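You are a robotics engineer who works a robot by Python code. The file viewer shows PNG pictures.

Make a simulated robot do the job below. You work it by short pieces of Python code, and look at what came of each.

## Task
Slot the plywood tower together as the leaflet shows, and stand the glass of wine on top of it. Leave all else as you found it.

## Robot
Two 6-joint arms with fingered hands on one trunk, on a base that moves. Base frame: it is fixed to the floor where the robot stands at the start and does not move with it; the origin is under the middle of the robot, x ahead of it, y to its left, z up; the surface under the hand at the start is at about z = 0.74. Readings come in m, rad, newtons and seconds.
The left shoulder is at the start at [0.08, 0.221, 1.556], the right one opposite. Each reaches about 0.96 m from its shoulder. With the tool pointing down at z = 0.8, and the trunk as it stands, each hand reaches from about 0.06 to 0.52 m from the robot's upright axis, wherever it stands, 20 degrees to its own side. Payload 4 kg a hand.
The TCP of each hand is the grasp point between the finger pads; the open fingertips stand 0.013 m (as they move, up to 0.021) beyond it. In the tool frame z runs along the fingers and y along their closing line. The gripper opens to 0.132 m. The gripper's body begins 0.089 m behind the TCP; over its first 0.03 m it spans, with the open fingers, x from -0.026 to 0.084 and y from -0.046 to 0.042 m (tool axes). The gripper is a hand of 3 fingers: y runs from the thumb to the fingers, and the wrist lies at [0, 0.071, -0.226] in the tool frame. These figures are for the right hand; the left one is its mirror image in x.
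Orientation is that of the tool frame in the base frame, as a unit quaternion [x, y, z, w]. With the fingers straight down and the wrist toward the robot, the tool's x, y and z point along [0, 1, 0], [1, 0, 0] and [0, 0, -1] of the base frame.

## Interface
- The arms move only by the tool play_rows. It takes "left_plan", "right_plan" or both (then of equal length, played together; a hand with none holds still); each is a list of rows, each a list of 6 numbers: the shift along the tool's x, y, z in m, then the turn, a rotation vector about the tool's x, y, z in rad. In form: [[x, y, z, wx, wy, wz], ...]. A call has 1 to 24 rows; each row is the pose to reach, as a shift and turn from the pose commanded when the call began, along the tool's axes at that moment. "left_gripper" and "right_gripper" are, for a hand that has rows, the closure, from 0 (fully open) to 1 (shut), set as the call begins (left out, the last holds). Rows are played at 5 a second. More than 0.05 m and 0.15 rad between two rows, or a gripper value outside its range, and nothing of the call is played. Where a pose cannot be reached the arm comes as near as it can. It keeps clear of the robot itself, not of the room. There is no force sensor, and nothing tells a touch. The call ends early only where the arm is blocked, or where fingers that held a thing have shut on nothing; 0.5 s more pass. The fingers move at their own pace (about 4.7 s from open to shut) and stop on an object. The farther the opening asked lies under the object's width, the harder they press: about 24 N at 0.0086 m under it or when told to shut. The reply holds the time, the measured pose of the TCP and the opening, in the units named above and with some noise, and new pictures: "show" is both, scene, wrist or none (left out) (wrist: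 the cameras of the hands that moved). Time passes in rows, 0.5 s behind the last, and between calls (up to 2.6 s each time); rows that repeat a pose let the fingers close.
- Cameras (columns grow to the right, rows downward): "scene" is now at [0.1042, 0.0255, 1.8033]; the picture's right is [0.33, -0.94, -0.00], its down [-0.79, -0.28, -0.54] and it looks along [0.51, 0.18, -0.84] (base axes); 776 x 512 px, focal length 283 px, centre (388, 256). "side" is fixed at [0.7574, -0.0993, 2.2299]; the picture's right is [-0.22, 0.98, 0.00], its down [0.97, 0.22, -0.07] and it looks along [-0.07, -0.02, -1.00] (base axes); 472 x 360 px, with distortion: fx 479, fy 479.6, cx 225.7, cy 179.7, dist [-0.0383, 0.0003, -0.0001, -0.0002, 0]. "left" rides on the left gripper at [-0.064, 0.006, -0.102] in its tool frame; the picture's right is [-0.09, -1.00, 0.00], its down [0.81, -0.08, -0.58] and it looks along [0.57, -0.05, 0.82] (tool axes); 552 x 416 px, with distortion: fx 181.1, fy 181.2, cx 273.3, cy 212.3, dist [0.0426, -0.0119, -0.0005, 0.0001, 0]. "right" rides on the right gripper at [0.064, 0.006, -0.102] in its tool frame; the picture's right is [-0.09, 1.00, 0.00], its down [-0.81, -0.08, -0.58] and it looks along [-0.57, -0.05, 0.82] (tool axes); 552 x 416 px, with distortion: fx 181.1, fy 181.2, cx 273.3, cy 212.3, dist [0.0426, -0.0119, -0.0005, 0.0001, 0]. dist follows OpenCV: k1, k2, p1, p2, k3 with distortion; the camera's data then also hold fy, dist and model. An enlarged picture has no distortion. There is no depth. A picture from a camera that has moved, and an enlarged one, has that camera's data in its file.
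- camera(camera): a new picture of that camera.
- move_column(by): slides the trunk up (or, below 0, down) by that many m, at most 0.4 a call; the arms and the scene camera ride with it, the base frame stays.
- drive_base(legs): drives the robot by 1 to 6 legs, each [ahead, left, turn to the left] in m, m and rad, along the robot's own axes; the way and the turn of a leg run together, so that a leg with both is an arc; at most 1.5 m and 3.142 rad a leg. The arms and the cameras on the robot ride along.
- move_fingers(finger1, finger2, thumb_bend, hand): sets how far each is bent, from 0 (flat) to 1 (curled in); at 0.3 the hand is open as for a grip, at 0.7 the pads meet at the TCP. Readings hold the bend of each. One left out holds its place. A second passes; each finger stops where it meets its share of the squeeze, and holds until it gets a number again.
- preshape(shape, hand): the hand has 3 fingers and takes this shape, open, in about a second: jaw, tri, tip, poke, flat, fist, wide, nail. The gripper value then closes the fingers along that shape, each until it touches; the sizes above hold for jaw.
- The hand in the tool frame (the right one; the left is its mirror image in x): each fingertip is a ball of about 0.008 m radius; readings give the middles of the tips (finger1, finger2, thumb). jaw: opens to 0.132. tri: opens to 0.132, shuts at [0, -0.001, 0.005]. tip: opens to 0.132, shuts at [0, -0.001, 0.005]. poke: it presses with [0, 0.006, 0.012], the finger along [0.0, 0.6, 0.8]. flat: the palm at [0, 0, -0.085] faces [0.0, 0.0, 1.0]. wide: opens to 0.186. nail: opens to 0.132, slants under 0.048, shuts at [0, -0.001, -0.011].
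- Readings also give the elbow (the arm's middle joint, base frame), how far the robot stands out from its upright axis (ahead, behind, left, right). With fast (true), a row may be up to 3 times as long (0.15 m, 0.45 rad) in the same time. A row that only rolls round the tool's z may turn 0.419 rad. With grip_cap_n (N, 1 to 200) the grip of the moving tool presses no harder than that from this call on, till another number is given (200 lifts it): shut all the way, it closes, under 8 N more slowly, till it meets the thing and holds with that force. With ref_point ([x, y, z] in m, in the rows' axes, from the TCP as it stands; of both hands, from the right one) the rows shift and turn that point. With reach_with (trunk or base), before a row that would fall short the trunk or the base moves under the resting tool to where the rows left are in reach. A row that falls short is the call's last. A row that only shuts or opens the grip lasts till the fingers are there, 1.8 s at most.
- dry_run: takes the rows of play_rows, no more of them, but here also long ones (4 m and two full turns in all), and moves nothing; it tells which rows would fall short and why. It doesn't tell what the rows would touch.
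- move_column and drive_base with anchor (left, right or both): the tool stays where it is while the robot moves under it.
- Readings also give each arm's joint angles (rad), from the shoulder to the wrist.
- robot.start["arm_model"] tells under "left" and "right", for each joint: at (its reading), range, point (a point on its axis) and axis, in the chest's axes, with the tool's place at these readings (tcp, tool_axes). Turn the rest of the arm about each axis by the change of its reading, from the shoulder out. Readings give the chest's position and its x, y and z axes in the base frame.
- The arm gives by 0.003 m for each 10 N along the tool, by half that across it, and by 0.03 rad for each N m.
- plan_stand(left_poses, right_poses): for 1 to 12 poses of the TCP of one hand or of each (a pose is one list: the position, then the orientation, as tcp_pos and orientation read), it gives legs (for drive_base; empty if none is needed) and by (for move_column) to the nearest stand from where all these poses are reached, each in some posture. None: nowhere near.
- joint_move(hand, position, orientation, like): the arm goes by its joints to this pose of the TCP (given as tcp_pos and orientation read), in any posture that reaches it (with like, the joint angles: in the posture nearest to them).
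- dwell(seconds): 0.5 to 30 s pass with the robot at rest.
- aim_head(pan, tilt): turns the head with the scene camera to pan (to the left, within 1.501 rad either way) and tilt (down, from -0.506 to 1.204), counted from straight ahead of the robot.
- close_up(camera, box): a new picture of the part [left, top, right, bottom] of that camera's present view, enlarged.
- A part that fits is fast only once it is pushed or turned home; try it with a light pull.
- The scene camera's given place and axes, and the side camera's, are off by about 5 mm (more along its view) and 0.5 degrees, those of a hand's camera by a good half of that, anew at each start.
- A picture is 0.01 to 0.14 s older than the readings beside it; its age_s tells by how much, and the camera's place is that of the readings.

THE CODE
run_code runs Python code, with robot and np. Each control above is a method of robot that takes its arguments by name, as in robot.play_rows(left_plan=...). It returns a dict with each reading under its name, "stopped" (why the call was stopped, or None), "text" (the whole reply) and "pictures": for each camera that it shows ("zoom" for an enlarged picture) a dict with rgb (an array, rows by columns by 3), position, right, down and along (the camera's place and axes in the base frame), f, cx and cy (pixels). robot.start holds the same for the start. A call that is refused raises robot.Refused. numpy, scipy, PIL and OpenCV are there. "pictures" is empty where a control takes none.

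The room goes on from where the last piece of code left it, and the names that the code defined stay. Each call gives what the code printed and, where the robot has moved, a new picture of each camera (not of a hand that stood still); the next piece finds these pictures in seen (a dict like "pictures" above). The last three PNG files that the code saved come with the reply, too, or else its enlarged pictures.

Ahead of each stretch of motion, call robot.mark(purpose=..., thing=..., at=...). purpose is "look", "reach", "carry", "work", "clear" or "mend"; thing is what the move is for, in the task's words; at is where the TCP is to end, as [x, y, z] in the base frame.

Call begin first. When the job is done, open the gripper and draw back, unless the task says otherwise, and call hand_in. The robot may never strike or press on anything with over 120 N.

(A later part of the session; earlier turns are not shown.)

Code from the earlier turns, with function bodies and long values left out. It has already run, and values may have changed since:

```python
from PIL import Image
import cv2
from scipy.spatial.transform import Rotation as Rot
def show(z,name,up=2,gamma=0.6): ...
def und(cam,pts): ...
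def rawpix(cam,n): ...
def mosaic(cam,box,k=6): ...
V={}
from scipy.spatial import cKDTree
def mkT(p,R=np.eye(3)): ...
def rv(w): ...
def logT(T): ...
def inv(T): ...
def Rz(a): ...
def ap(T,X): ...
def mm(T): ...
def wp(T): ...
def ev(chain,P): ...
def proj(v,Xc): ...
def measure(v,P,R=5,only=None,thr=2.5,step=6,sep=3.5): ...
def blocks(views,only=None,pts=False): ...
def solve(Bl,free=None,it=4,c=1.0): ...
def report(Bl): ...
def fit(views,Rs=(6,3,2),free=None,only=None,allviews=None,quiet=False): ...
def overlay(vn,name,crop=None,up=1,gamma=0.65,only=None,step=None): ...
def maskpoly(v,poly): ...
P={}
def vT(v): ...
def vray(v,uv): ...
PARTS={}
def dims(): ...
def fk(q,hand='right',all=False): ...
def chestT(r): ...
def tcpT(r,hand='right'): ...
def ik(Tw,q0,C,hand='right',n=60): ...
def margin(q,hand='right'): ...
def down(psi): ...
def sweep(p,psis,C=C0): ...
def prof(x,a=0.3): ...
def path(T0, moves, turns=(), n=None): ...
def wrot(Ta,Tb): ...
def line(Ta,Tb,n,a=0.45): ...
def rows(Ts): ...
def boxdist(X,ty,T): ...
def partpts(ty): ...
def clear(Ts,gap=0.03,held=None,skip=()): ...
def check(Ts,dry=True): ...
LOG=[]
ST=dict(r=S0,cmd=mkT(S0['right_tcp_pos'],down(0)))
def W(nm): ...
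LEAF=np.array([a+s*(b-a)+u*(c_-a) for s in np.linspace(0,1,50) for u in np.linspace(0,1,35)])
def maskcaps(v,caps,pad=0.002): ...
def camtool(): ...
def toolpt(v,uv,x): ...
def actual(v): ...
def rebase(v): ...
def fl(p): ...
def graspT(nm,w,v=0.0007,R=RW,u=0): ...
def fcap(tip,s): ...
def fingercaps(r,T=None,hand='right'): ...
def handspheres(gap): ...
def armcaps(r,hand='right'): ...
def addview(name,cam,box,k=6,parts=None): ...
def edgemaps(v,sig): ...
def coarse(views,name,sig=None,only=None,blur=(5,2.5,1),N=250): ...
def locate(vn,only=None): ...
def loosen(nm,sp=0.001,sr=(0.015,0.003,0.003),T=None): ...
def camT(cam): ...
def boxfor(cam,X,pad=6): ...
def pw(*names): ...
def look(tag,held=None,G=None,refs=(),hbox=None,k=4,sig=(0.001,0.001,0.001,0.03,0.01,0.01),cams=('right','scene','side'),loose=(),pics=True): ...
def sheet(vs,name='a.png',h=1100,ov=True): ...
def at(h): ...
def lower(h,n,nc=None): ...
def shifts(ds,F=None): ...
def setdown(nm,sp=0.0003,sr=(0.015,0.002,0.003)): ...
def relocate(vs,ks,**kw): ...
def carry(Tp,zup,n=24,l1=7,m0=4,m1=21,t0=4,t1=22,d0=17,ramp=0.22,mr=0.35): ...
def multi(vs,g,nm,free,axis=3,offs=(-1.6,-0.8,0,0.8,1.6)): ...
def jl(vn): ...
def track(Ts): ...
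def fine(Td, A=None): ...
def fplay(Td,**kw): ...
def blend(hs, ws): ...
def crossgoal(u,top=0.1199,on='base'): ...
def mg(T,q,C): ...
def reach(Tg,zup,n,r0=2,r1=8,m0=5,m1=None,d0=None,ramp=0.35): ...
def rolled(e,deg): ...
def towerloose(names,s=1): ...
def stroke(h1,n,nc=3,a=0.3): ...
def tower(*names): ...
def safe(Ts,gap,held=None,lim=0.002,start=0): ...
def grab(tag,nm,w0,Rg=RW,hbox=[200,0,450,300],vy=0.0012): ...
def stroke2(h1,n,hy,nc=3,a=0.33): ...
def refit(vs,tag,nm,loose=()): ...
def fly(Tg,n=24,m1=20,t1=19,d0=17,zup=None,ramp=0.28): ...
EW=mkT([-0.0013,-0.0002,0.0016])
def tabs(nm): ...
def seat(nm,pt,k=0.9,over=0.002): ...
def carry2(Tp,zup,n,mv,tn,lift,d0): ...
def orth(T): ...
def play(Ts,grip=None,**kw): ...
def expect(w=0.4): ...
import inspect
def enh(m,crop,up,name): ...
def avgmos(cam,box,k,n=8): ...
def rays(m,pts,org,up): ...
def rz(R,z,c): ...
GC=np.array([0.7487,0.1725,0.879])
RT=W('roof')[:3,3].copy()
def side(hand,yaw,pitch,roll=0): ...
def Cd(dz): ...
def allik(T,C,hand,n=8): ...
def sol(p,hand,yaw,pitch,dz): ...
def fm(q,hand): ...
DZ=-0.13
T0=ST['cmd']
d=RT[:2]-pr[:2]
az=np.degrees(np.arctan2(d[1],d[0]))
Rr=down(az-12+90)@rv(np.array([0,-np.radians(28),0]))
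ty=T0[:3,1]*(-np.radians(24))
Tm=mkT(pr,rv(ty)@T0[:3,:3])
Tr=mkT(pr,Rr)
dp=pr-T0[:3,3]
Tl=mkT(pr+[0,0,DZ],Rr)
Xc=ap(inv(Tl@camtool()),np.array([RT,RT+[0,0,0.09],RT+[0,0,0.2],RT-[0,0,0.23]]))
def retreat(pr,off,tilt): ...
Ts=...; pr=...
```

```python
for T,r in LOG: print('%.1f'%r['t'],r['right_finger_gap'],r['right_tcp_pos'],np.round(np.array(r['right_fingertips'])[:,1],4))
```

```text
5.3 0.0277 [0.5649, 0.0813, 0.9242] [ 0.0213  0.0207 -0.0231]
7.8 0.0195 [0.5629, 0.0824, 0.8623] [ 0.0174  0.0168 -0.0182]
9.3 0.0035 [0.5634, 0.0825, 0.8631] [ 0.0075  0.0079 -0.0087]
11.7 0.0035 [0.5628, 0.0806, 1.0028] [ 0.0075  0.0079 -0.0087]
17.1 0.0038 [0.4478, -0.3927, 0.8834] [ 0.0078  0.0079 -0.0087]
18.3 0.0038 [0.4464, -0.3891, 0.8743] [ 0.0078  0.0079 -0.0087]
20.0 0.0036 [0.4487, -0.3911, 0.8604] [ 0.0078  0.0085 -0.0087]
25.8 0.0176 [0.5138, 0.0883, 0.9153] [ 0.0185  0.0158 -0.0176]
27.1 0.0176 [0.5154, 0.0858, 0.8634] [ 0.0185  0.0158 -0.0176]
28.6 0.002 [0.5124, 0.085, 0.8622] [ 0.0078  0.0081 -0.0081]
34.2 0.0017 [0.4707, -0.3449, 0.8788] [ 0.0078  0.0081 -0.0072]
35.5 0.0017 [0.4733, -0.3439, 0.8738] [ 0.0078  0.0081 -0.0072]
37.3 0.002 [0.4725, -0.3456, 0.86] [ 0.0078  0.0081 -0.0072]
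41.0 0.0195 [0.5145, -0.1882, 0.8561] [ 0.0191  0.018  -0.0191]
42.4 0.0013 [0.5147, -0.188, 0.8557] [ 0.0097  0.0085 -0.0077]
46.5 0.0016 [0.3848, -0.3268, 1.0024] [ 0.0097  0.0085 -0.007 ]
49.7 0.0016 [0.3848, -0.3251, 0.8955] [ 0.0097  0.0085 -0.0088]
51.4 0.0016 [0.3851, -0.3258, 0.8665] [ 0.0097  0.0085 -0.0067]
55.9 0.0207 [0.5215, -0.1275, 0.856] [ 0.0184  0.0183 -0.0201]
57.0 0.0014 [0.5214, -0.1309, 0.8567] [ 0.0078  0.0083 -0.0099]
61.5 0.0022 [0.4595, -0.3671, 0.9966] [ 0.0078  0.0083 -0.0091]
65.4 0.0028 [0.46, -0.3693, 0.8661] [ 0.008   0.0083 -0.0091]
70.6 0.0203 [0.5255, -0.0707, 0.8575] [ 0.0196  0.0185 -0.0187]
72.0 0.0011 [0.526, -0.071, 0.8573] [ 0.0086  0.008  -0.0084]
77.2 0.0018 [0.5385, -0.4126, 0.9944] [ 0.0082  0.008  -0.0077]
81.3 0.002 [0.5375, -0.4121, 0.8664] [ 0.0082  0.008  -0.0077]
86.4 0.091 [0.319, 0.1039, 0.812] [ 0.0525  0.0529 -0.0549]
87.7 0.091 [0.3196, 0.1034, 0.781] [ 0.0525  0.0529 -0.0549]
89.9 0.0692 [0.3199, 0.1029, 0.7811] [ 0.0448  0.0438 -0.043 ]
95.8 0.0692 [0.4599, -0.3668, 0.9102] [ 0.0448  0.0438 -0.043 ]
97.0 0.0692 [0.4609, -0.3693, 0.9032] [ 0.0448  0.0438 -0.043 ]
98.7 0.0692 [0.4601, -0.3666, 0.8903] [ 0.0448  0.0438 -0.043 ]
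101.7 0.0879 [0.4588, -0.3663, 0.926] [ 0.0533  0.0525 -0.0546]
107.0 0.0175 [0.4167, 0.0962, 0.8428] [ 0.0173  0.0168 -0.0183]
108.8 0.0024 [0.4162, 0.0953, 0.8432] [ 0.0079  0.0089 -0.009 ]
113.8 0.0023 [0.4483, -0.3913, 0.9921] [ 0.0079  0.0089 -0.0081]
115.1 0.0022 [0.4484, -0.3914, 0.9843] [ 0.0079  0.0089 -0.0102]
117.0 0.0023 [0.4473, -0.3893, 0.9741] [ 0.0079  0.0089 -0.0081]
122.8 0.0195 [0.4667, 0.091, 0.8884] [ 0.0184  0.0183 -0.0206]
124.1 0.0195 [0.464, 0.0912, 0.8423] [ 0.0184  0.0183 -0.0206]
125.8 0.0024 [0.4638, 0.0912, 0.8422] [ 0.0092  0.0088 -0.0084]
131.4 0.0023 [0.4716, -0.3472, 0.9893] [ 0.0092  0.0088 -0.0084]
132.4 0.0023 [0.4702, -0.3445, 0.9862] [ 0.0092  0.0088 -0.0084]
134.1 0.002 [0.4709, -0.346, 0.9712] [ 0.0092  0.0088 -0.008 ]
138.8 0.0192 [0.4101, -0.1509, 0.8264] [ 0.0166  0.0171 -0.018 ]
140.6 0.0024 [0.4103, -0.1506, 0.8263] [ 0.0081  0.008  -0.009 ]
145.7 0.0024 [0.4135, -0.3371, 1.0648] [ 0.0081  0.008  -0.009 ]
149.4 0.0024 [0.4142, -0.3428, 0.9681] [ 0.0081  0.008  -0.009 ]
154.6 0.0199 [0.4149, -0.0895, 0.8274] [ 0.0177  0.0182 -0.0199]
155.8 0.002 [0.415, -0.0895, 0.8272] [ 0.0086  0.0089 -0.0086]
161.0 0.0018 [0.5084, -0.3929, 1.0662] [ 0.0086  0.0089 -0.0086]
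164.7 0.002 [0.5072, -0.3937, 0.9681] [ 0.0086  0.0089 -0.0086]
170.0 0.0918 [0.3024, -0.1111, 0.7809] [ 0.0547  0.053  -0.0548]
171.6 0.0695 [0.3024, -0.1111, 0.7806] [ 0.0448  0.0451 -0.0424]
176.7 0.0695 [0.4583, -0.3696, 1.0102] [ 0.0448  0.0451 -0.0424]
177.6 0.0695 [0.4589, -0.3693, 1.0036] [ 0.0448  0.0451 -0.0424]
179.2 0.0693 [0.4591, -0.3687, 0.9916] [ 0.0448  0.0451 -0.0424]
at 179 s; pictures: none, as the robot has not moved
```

```python
Ts=retreat(np.array([0.267,-0.48,1.08]),16,21)
Ts=shifts([[0,0,0.0015*k/5] for k in range(1,6)])+Ts[4:]
check(Ts);clear([EW@T for T in Ts[:8]],0.088);clear([EW@T for T in Ts[8:]],0.11)
robot.mark(purpose='clear',thing='roof of the plywood tower',at=fl(Ts[-1][:3,3]))
r=play(Ts,grip=0.0)
try: setdown('roof')
except Exception as e: print(e)
print(tower('deck','roof'));print(r['text'])
```

```text
[ 0.267 -0.48   1.08 ] 16 21 [[329.0, 312.0], [346.0, 401.0]]
margins [0.14 0.14 0.14 0.14 0.14 0.14 0.14 0.14 0.14 0.14 0.18 0.27 0.38 0.31 0.27 0.24 0.23 0.22 0.22 0.18 0.17] qend [ 1.16 -0.37  0.    2.34  0.17 -1.22 -2.84] max step [0.033 0.095]
dry: every row is in reach
right fingertips at the last pose, as now bent (base frame): [[0.246, -0.439, 1.073], [0.267, -0.434, 1.082], [0.277, -0.521, 1.078]]
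margins [0.14 0.14 0.14 0.14 0.14 0.14 0.14 0.14 0.14 0.14 0.14 0.18 0.27 0.38 0.31 0.27 0.24 0.23 0.22 0.22 0.18 0.17] qend [ 1.16 -0.37  0.    2.34  0.17 -1.22 -2.84] max step [0.033 0.095]
dry: every row is in reach
right fingertips at the last pose, as now bent (base frame): [[0.246, -0.439, 1.073], [0.267, -0.434, 1.082], [0.277, -0.521, 1.078]]
clear: hand-roof 3.6@6, hand-SW1 17.4@0, hand-SW2 12.8@0, hand-CS1 31.8@0, hand-CS2 32.2@0
clear: hand-roof 18.8@0, hand-SW1 33.7@0, hand-SW2 28.2@0
t 185.1 stopped: None | tcp [ 0.2652 -0.4797  1.0835] gap 0.1319 trunk [-0.809, 0.031]
  deck [-0.0001 0.0004 0.1320] yaw 0.00 p 0.01 r -0.16
  roof [0.0007 0.0005 0.2338] yaw 0.14 p 0.04 r 0.02
None
t: 185.1
left_tcp_pos: [0.5859, 0.3452, 0.9353]
left_orientation: [0.707, 0.707, -0.001, -0.001]
left_finger_gap: 0.1318
left_shape: jaw
left_bend: [0.3, 0.3, 0.3]
left_fingertips: [[-0.0123, 0.0742, 0.0048], [0.0118, 0.0736, 0.0049], [-0.0002, -0.0754, 0.0042]]
left_joint angles: [0.213, 0.696, 0.0, 0.595, -0.147, -1.974, -0.223]
left_elbow: [0.3446, 0.2798, 1.2919]
right_tcp_pos: [0.2652, -0.4797, 1.0835]
right_orientation: [-0.121, 0.976, 0.021, 0.182]
right_finger_gap: 0.1319
right_shape: jaw
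right_bend: [0.3, 0.3, 0.25]
right_fingertips: [[0.0122, 0.0733, 0.0049], [-0.0128, 0.0742, 0.005], [-0.0004, -0.0754, 0.0044]]
right_joint angles: [1.178, -0.374, 0.0, 2.351, 0.192, -1.223, -2.854]
right_elbow: [0.041, -0.1257, 1.1941]
right joints allow a turn about the tool's z of: [1.222, 0.0]
trunk travel left (down, up): [-0.809, 0.031]
robot x, y, heading: [-0.0026, -0.003, -0.001]
stands out: [0.717, 0.29, 0.392, 0.566]
chest position: [0.0029, 0.0003, 1.5553]
chest axes: [[1.0, 0.0, -0.002], [0.0, 1.0, -0.0003], [0.002, 0.0003, 1.0]]
head pan, tilt: [0.339, 0.991]
at 185 s; pictures: scene, right, side
```

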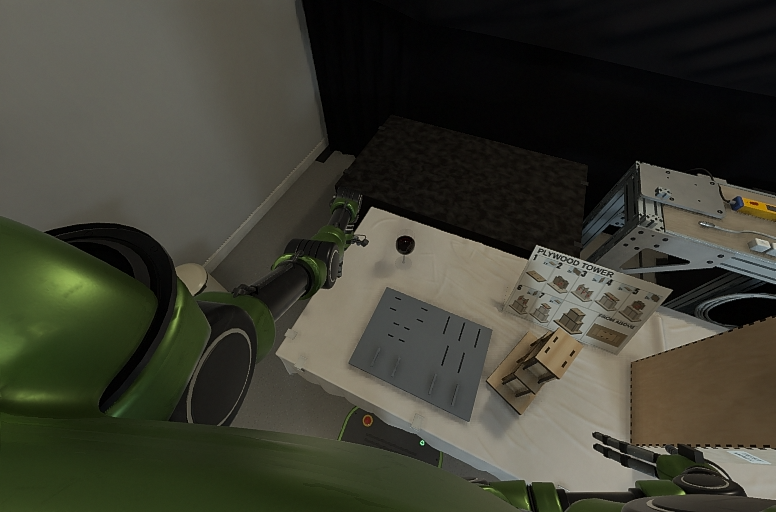

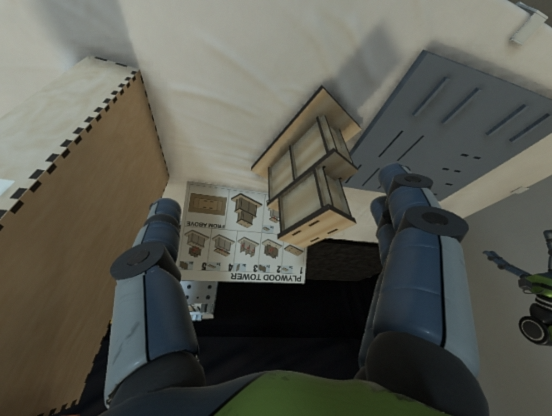

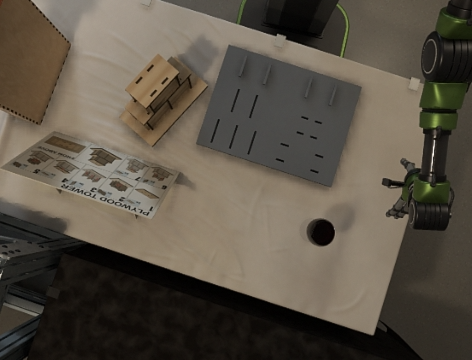

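```python
towerloose(['deck','roof','SW1','SW2'],1) if False else None
vs=look('58',refs=['base','deck','roof'],hbox=[230,70,390,270],k=6,pics=False)
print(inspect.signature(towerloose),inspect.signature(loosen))
def rawray(cam,uv,pic):
    n=np.r_[und(cam,[uv])[0],1];return np.array(pic['position']),np.array([pic['right'],pic['down'],pic['along']]).T@n
for cam,uv in (('right',(141,69)),('right',(168,176)),('scene',(631,361)),('scene',(631,445))):
    o,d=rawray(cam,uv,seen[cam]);print(cam,np.round(o+d*(0.743-o[2])/d[2],3))
z=mosaic('right',[170,70,380,290],5);z['rgb']=np.ascontiguousarray(z['rgb'][::-1,::-1]);show(z,'b.png',1)
z=mosaic('scene',[480,240,680,420],6);show(z,'c.png',1)
```

```text
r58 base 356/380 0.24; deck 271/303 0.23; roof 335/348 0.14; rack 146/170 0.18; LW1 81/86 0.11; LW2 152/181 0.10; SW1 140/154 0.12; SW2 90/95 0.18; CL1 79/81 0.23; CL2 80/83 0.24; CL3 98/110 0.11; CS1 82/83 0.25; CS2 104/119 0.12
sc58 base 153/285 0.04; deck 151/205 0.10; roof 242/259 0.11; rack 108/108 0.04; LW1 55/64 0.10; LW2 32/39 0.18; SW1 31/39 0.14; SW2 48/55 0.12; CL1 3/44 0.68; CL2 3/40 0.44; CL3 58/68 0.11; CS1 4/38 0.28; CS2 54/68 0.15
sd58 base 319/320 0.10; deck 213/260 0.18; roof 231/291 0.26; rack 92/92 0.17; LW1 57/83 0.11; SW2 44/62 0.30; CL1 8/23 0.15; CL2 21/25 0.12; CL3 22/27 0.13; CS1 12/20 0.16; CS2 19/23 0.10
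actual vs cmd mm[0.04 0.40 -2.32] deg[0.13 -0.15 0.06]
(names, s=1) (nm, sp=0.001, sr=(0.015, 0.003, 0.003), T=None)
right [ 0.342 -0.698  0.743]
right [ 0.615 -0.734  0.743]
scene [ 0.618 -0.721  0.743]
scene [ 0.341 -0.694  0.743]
at 185 s; pictures: b.png, c.png
```

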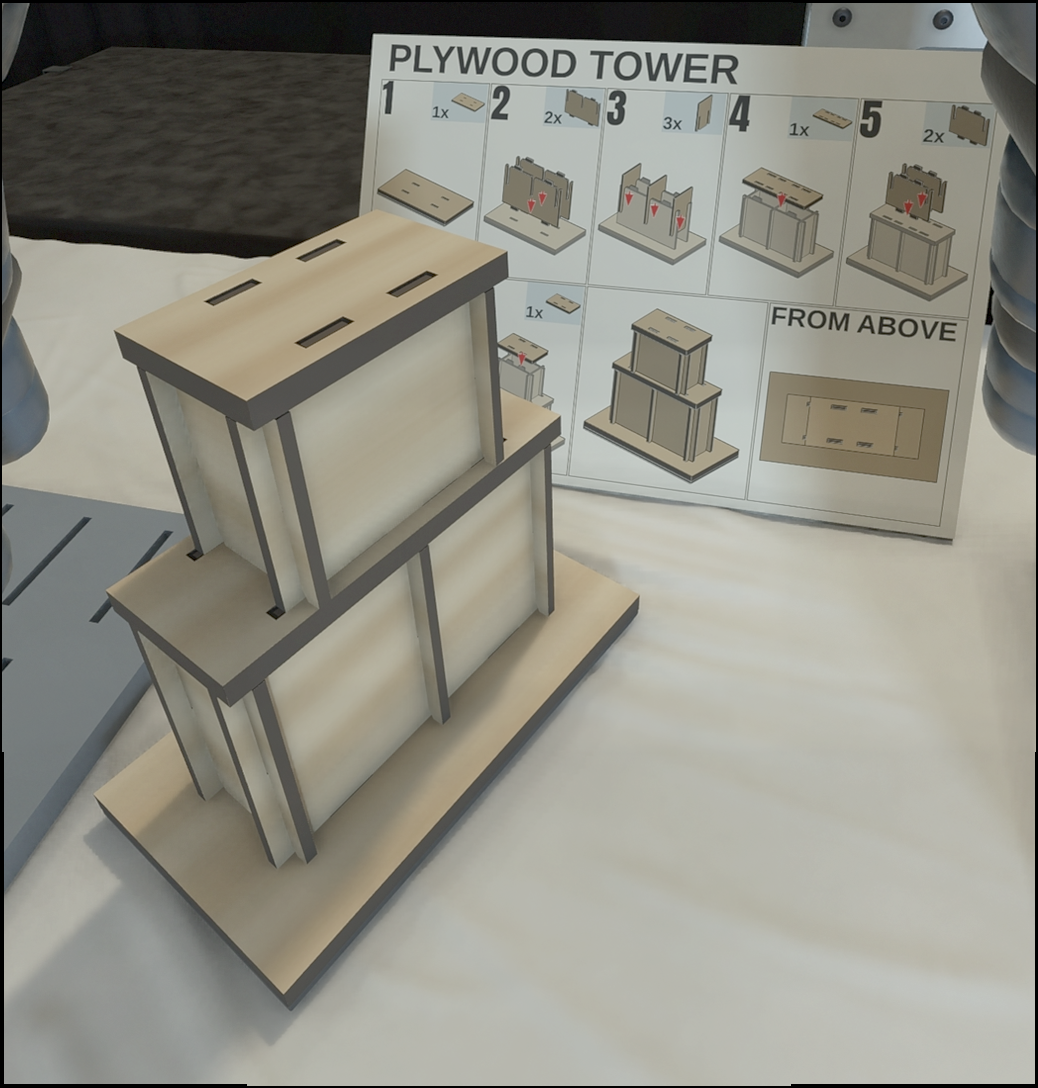

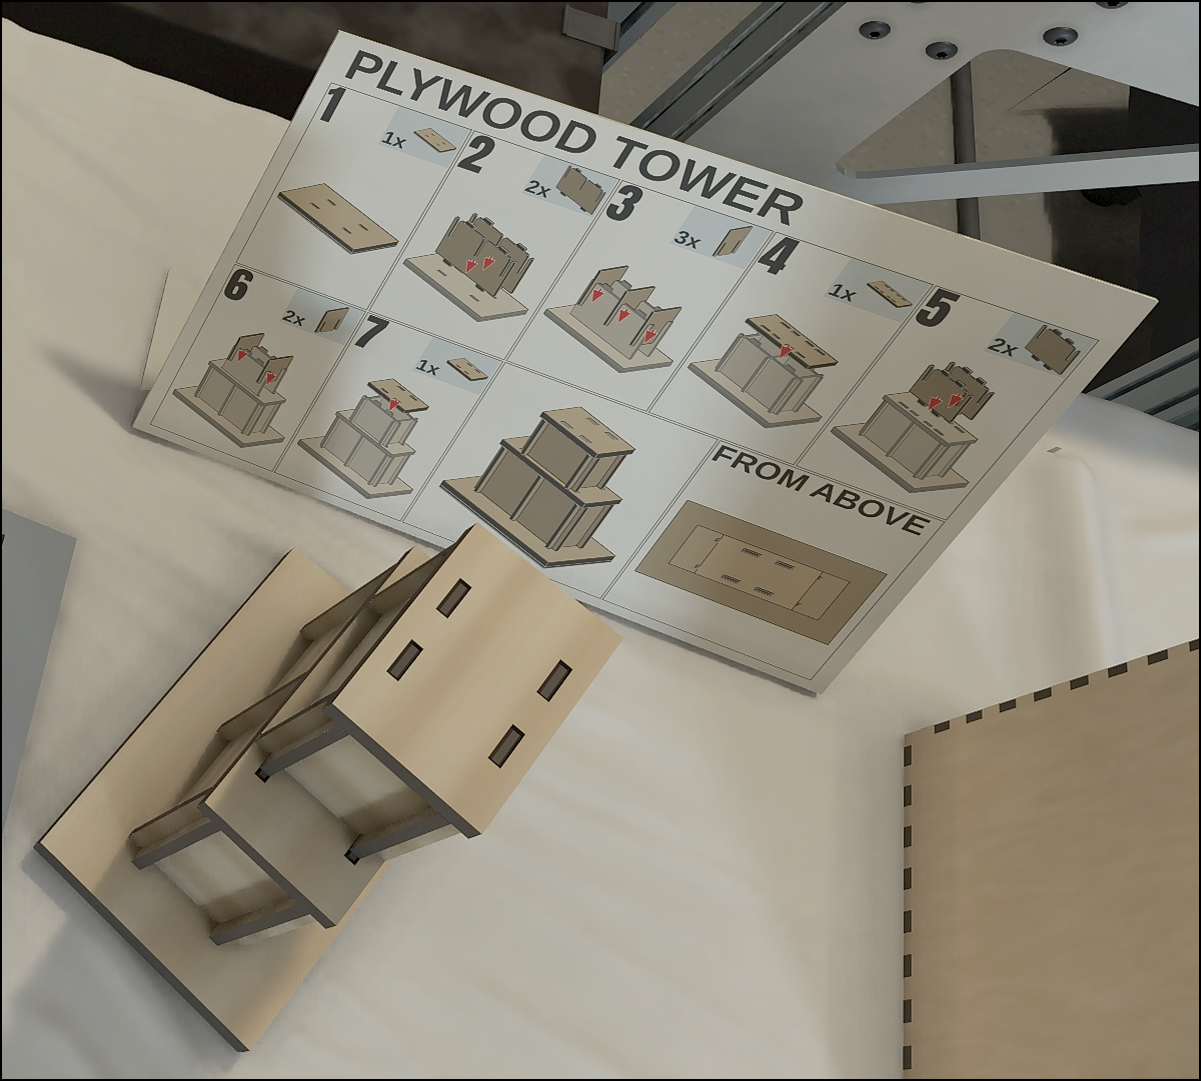

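```python
SL={'cmd':tcpT(ST['r'],'left')}
PZ=np.array([0.742,0.745,0.752,0.83,0.84,0.85,0.86,0.87,0.88,0.89,0.92,0.946]);PRr=np.array([0.0372,0.036,0.006,0.005,0.023,0.031,0.0368,0.0399,0.0408,0.0404,0.0356,0.0315])
def glasspts(nz=70,na=48):
    z=np.linspace(PZ[0],PZ[-1],nz);r=np.interp(z,PZ,PRr);a=np.linspace(0,2*np.pi,na,endpoint=False)
    return np.stack([np.outer(r,np.cos(a)),np.outer(r,np.sin(a)),np.repeat((z-PZ[0])[:,None],na,1)],-1).reshape(-1,3)
GP=glasspts();GT=cKDTree(GP);Tg0=mkT([GC[0],GC[1],PZ[0]],np.eye(3))
def lrows(Ts): return [[float(x) for x in logT(inv(SL['cmd'])@orth(T))] for T in Ts]
def lcheck(Ts,dry=True,dz=0,q=None,prev=None):
    r=ST['r'];q=np.array(r['left_joint angles']) if q is None else q;C=chestT(r);C[2,3]+=dz;ms=[];prev=SL['cmd'] if prev is None else prev;st=[];qs=[q]
    for T in Ts:
        q,e=ik(T,q,C,'left');qs.append(q);ms.append(margin(q,'left') if e<1e-4 else -9);d=logT(inv(prev)@T);st.append((np.linalg.norm(d[:3]),np.linalg.norm(d[3:])));prev=T
    print('margins',np.round(ms,2),'qend',np.round(q,2),'max step',np.round(np.max(st,0),3),'max dq',np.round(np.abs(np.diff(qs,axis=0)).max(0),2))
    if dry: print('dry:',robot.dry_run(left_plan=lrows(Ts[:24]))['text'])
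    return q
def lclear(Ts,gap,Tg=None,Gh=None):
    S=handspheres(gap);S[:,0]*=-1;res={}
    for i,T in enumerate(Ts):
        sets=[('hand',ap(T,S[:,:3]),S[:,3])]
        if Gh is not None: sets.append(('glass',ap(T@Gh,GP),0))
        for sn,X,r in sets:
            ds={nm:(boxdist(X,ty,ev(ch,P))-r).min() for nm,(ty,ch) in PARTS.items() if nm in ('roof','deck','rack','base')}
            if Tg is not None and sn=='hand': ds['glass']=(GT.query(ap(inv(Tg),X))[0]-r).min()
            ds['leaflet']=(cKDTree(LEAF).query(X)[0]-r).min()
            for nm,d in ds.items():
                if d<res.get((sn,nm),(0.15,))[0]:res[(sn,nm)]=(d,i)
    print('clear:',', '.join('%s-%s %.1f@%d'%(a,b,d*1000,i) for (a,b),(d,i) in res.items()))
def lplay(Ts,grip=None,**kw):
    if grip is not None: kw['left_gripper']=float(grip)
    SL['cmd']=orth(SL['cmd']);r=robot.play_rows(left_plan=lrows(Ts),**kw);ST['r']=r;SL['cmd']=orth(Ts[-1]);A=tcpT(r,'left')
    print('t %.1f'%r['t'],'stopped:',r['stopped'],'| tcp',r['left_tcp_pos'],'err',np.round((A[:3,3]-SL['cmd'][:3,3])*1000,1),np.round(np.degrees(wrot(SL['cmd'],A)),2),'gap',r['left_finger_gap'],'trunk',r['trunk travel left (down, up)'])
    if r['stopped']: print(r['text'])
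    return r
YG,YP,PI=-10,-58,22
Rgl=side('left',YG,PI);GC[2]=0.876
Tgr=mkT(GC-0.003*Rgl[:,2],Rgl);Tpre=mkT(GC-0.075*Rgl[:,2],Rgl);Tup=mkT(Tpre[:3,3]-[0,0,DZ],Rgl)
T0=SL['cmd'];dp=Tup[:3,3]-T0[:3,3];print(dp,np.degrees(np.linalg.norm(wrot(T0,Tup))))
q0=np.array(ST['r']['left_joint angles']);C=chestT(ST['r']);q0=ik(T0,q0,C,'left')[0];q1=ik(Tup,[0.1,0.4,0,1,1.3,-1,0.2],C,'left')[0];print(q0,q1)
TsL=[C@fk(q0+(q1-q0)*prof(i/20,0.28),'left') for i in range(1,21)]
q=lcheck(TsL);lclear(TsL,0.132,Tg0)
for T in TsL[1::2]:print(np.round(T[:3,3],3))
lclear(line(Tup,Tpre,10),0.132,Tg0);lclear(line(Tpre,Tgr,10),0.132,Tg0);lclear([Tgr],0.082,Tg0)
q=lcheck(line(Tpre,Tgr,6),False,DZ,q,Tpre)
```

```text
[ 0.0943 -0.1606  0.0988] 101.22371420052852
[ 0.2127  0.7346  0.      0.5182 -0.1463 -1.9403 -0.2169] [ 0.1709  0.1054  0.      1.3747  1.2882 -1.0766  0.3101]
margins [0.07 0.08 0.1  0.14 0.2  0.26 0.32 0.38 0.44 0.5  0.56 0.62 0.68 0.74 0.8  0.85 0.89 0.92 0.93 0.93] qend [ 0.17  0.11  0.    1.37  1.29 -1.08  0.31] max step [0.023 0.13 ] max dq [0.   0.04 0.   0.08 0.1  0.06 0.04]
dry: every row is in reach
left fingertips at the last pose, as now bent (base frame): [[0.7, 0.255, 1.044], [0.692, 0.257, 1.022], [0.669, 0.109, 1.034]]
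clear: hand-glass 42.3@10, hand-rack 112.2@7
[0.588 0.341 0.933]
[0.603 0.32  0.92 ]
[0.627 0.284 0.909]
[0.65  0.25  0.911]
[0.669 0.222 0.925]
[0.682 0.201 0.949]
[0.687 0.189 0.979]
[0.685 0.184 1.011]
[0.681 0.184 1.031]
[0.68  0.185 1.034]
clear: hand-glass 49.4@9, hand-rack 143.5@9
clear: hand-rack 119.6@9, hand-glass 22.4@9
clear: hand-rack 119.6@0, hand-glass 0.1@0
margins [0.93 0.95 0.97 1.   0.98 0.96] qend [ 0.12  0.33  0.    1.    1.38 -0.99  0.14] max step [0.021 0.   ] max dq [0.01 0.07 0.   0.12 0.03 0.02 0.05]
at 185 s; pictures: scene, side
```

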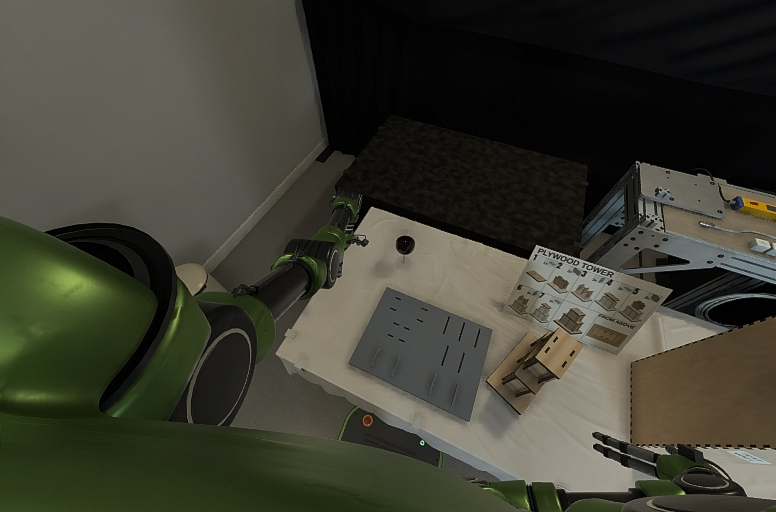

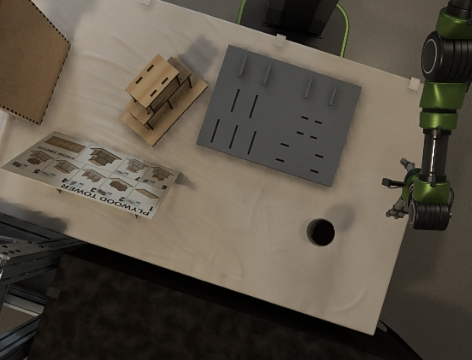

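```python
TsJ=[C@fk(q0+(q1-q0)*prof(i/20,0.28),'left') for i in range(1,21)]
TsL=[mkT(T0[:3,3]+dp*prof((i+1)/20,0.45),T[:3,:3]) for i,T in enumerate(TsJ)];TsL[-1]=Tup
q=lcheck(TsL);lclear(TsL,0.132,Tg0)
Rpl=side('left',YP,PI);Gh=inv(Tgr)@Tg0
Tpl=mkT(RT,Rz(np.radians(YP-YG))[:3,:3] if abs(Rz(1.0)[0,0]-np.cos(1.0))<1e-6 else Rz(YP-YG)[:3,:3])@inv(Gh);print(Tpl[:3,3],np.degrees(wrot(Tpl,mkT([0,0,0],Rpl))))
def pose(T): return fl(np.r_[T[:3,3],Rot.from_matrix(T[:3,:3]).as_quat()])
up=lambda T,h:mkT(T[:3,3]+[0,0,h],T[:3,:3])
print(robot.plan_stand(left_poses=[pose(up(Tgr,-DZ)),pose(up(Tpl,-DZ)),pose(up(Tpl,-DZ+0.04))])['text'])
print(robot.dry_run(left_plan=lrows([TsL[9],Tup,up(Tgr,-DZ),up(Tgr,-DZ+0.1),up(Tpl,-DZ+0.04),up(Tpl,-DZ)]))['text'])
```

```text
margins [0.06 0.05 0.03 0.02 0.02 0.04 0.07 0.12 0.18 0.24 0.32 0.41 0.51 0.61 0.71 0.8  0.87 0.91 0.93 0.93] qend [ 0.17  0.11  0.    1.37  1.29 -1.08  0.31] max step [0.019 0.13 ] max dq [0.02 0.06 0.   0.13 0.11 0.1  0.06]
dry: every row is in reach
left fingertips at the last pose, as now bent (base frame): [[0.7, 0.255, 1.044], [0.692, 0.257, 1.022], [0.669, 0.109, 1.034]]
clear: hand-glass 88.5@13
[ 0.4593 -0.3649  1.1284] [-0. -0.  0.]
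legs: []
by: -0.2
every row is in reach
left fingertips at the last pose, as now bent (base frame): [[0.525, -0.334, 1.268], [0.52, -0.326, 1.246], [0.396, -0.408, 1.257]]
at 185 s; pictures: scene, side
```

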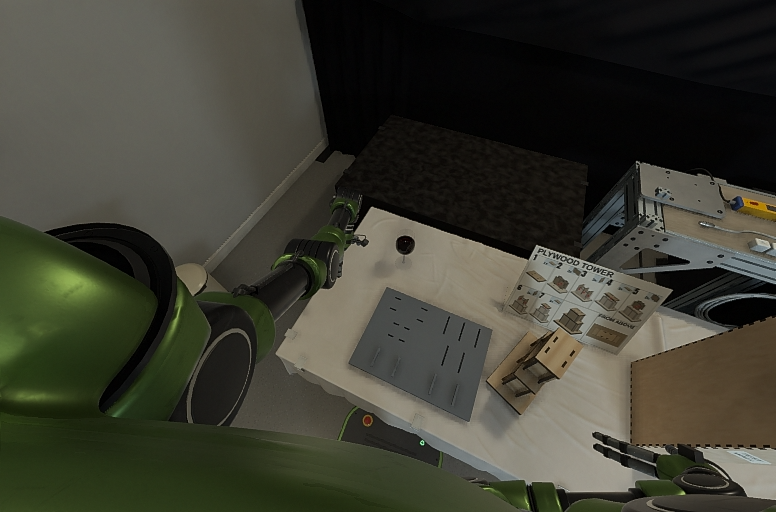

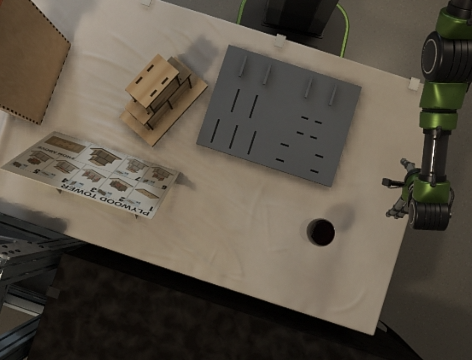

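```python
TsL=[mkT(T0[:3,3]+dp*np.array([prof((i+1-2)/18,0.45),prof((i+1)/20,0.35),prof((i+1-2)/18,0.45)]),T[:3,:3]) for i,T in enumerate(TsJ)];TsL[-1]=Tup
q=lcheck(TsL);lclear(TsL,0.132,Tg0)
assert 'every row' in robot.dry_run(left_plan=lrows(TsL))['text']
robot.mark(purpose='reach',thing='glass of wine',at=fl(Tgr[:3,3]))
r=lplay(TsL)
assert r['stopped'] is None and np.linalg.norm(np.array(r['left_tcp_pos'])-Tup[:3,3])<0.008
LV={}
LV['up']=mosaic('left',[0,0,552,416],3);LV['up']['tcp']=tcpT(r,'left')
r=robot.move_column(by=DZ);ST['r']=r;SL['cmd']=up(SL['cmd'],DZ);ST['true']=up(ST['true'],DZ);ST['cmd']=ST['true'].copy()
print(r['text']);print(Tpre[:3,3])
```

```text
margins [0.06 0.05 0.03 0.02 0.03 0.05 0.09 0.13 0.19 0.26 0.33 0.42 0.51 0.61 0.71 0.8  0.87 0.91 0.93 0.93] qend [ 0.17  0.11  0.    1.37  1.29 -1.08  0.31] max step [0.019 0.13 ] max dq [0.02 0.07 0.   0.13 0.1  0.1  0.05]
dry: every row is in reach
left fingertips at the last pose, as now bent (base frame): [[0.7, 0.255, 1.044], [0.692, 0.257, 1.022], [0.669, 0.109, 1.034]]
clear: hand-glass 88.5@14
t 190.0 stopped: None | tcp [0.6793, 0.1843, 1.0365] err [-0.9 -0.3  2.4] [ 0.13  0.16 -0.02] gap 0.1318 trunk [-0.809, 0.031]
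t: 192.0
left_tcp_pos: [0.6798, 0.1839, 0.9063]
left_orientation: [0.073, 0.827, -0.048, 0.556]
left_finger_gap: 0.1318
left_shape: jaw
left_bend: [0.3, 0.3, 0.3]
left_fingertips: [[-0.0123, 0.0742, 0.0048], [0.0118, 0.0736, 0.0049], [-0.0002, -0.0754, 0.0042]]
left_joint angles: [0.169, 0.093, 0.0, 1.401, 1.281, -1.079, 0.323]
left_elbow: [0.1511, 0.2318, 1.0546]
right_tcp_pos: [0.2648, -0.4808, 0.9538]
right_orientation: [-0.121, 0.976, 0.022, 0.181]
right_finger_gap: 0.1319
right_shape: jaw
right_bend: [0.3, 0.3, 0.25]
right_fingertips: [[0.0122, 0.0733, 0.0049], [-0.0128, 0.0742, 0.005], [-0.0004, -0.0754, 0.0044]]
right_joint angles: [1.173, -0.372, 0.0, 2.354, 0.187, -1.229, -2.848]
right_elbow: [0.0415, -0.13, 1.0619]
trunk travel left (down, up): [-0.679, 0.161]
robot x, y, heading: [-0.0026, -0.003, -0.001]
stands out: [0.712, 0.29, 0.353, 0.566]
chest position: [0.002, 0.0003, 1.4252]
chest axes: [[1.0, 0.0, -0.0015], [0.0, 1.0, 0.0], [0.0015, 0.0, 1.0]]
head pan, tilt: [0.339, 0.991]
[0.6802 0.1846 0.9041]
at 192 s; pictures: scene, right, left, side, 1079_zoom.png, 1080_zoom.png, 1081_zoom.png
```

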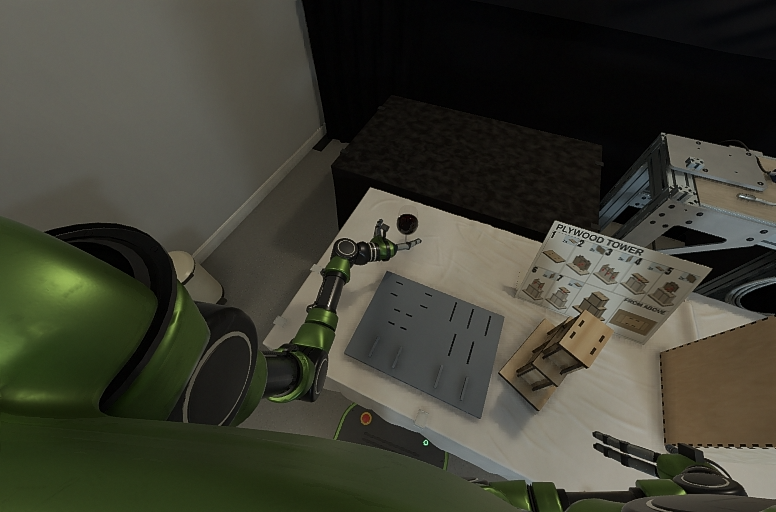

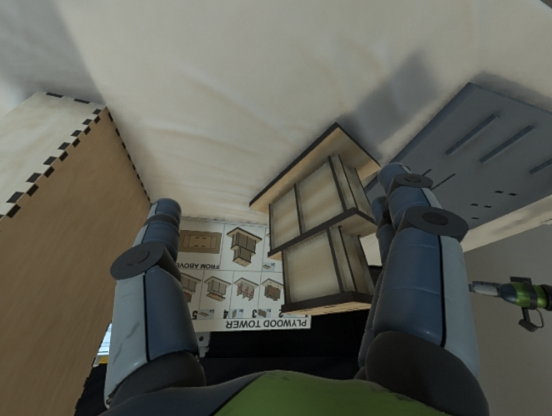

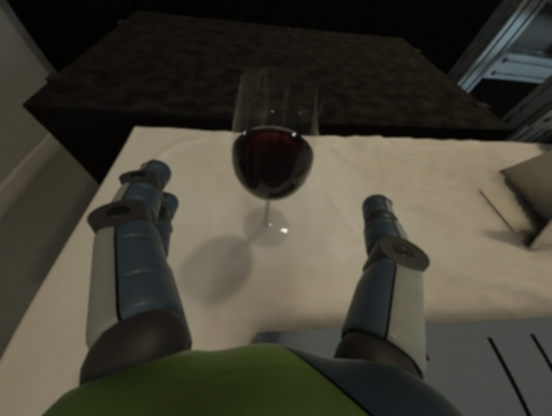

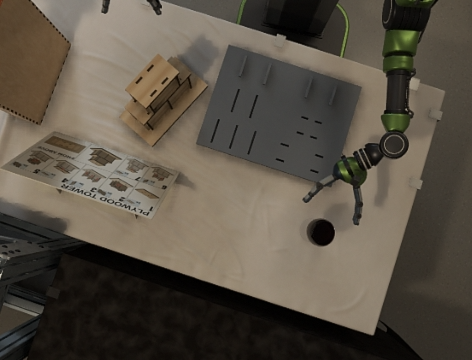

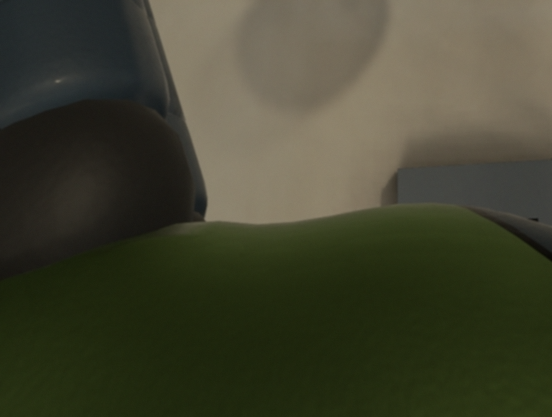

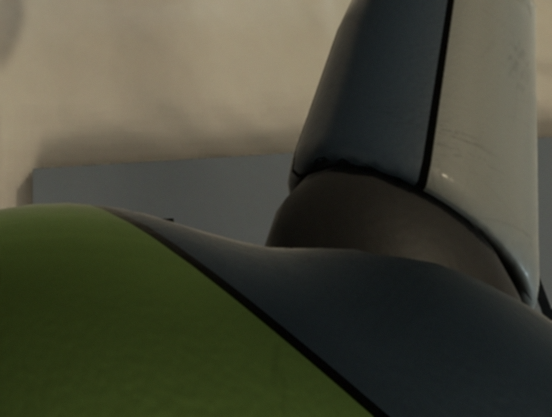

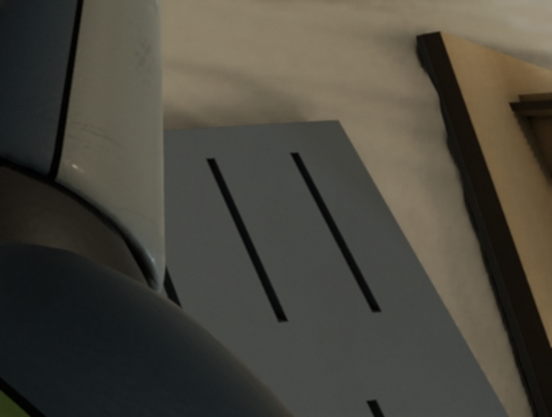

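```python
def camT(m): return orth(mkT(m['position'],np.array([m['right'],m['down'],m['along']]).T))
def draw(m,Tc,Tg=None,Th=None,tips=None,upk=1,gamma=0.65,zs=(0.742,0.86,0.88,0.892,0.92,0.946),extra=None):
    a=(255*(np.clip(m['rgb'],0,255)/255.)**gamma).astype(np.uint8);a=cv2.resize(a,None,fx=upk,fy=upk,interpolation=cv2.INTER_CUBIC);Ti=inv(Tc)
    def dots(uv,c):
        q=np.floor(uv*upk).astype(int);k=(q[:,0]>=0)&(q[:,1]>=0)&(q[:,0]<a.shape[1])&(q[:,1]<a.shape[0]);a[q[k,1],q[k,0]]=c
    an=np.linspace(0,2*np.pi,160)
    if Tg is not None:
        for z in zs:
            rr=np.interp(z,PZ,PRr);dots(proj(m,ap(Ti@Tg,np.c_[rr*np.cos(an),rr*np.sin(an),0*an+z-PZ[0]])),(0,255,0) if z in (0.742,0.946) else (0,255,255))
        dots(proj(m,ap(Ti@Tg,np.c_[0*an,0*an,an/2/np.pi*0.204][::3])),(255,0,0))
    if Th is not None:
        for t in tips:
            X=ap(Ti@Th,np.array([t]))[0];d=X/np.linalg.norm(X);u=np.cross(d,[0,1,0]);u/=np.linalg.norm(u);v=np.cross(d,u)
            dots(proj(m,X+0.008*(np.outer(np.cos(an[::3]),u)+np.outer(np.sin(an[::3]),v))),(255,255,0))
    if extra is not None: dots(proj(m,ap(Ti,extra)),(255,0,255))
    return a
A=tcpT(ST['r'],'left');tips=ST['r']['left_fingertips']
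ms=mosaic('side',[292,160,372,250],6);Tside=ev(V['sd57']['chain'],P)
Image.fromarray(draw(ms,Tside,Tg0,A,tips,2)).save('a.png')
ml=mosaic('left',[120,50,420,270],4);LV['pre']=ml;ml['tcp']=A
Image.fromarray(draw(ml,camT(ml),Tg0,A,tips,1.3)).save('b.png')
Image.fromarray(draw(LV['up'],camT(LV['up']),Tg0,LV['up']['tcp'],tips,2)[600:2000,700:2500]).save('c.png')
print(mm(inv(A)@camT(ml)))
```

```text
mm[-62.76 6.29 -102.43] deg[-26.53 28.98 -92.09]
at 192 s; pictures: a.png, b.png, c.png
```

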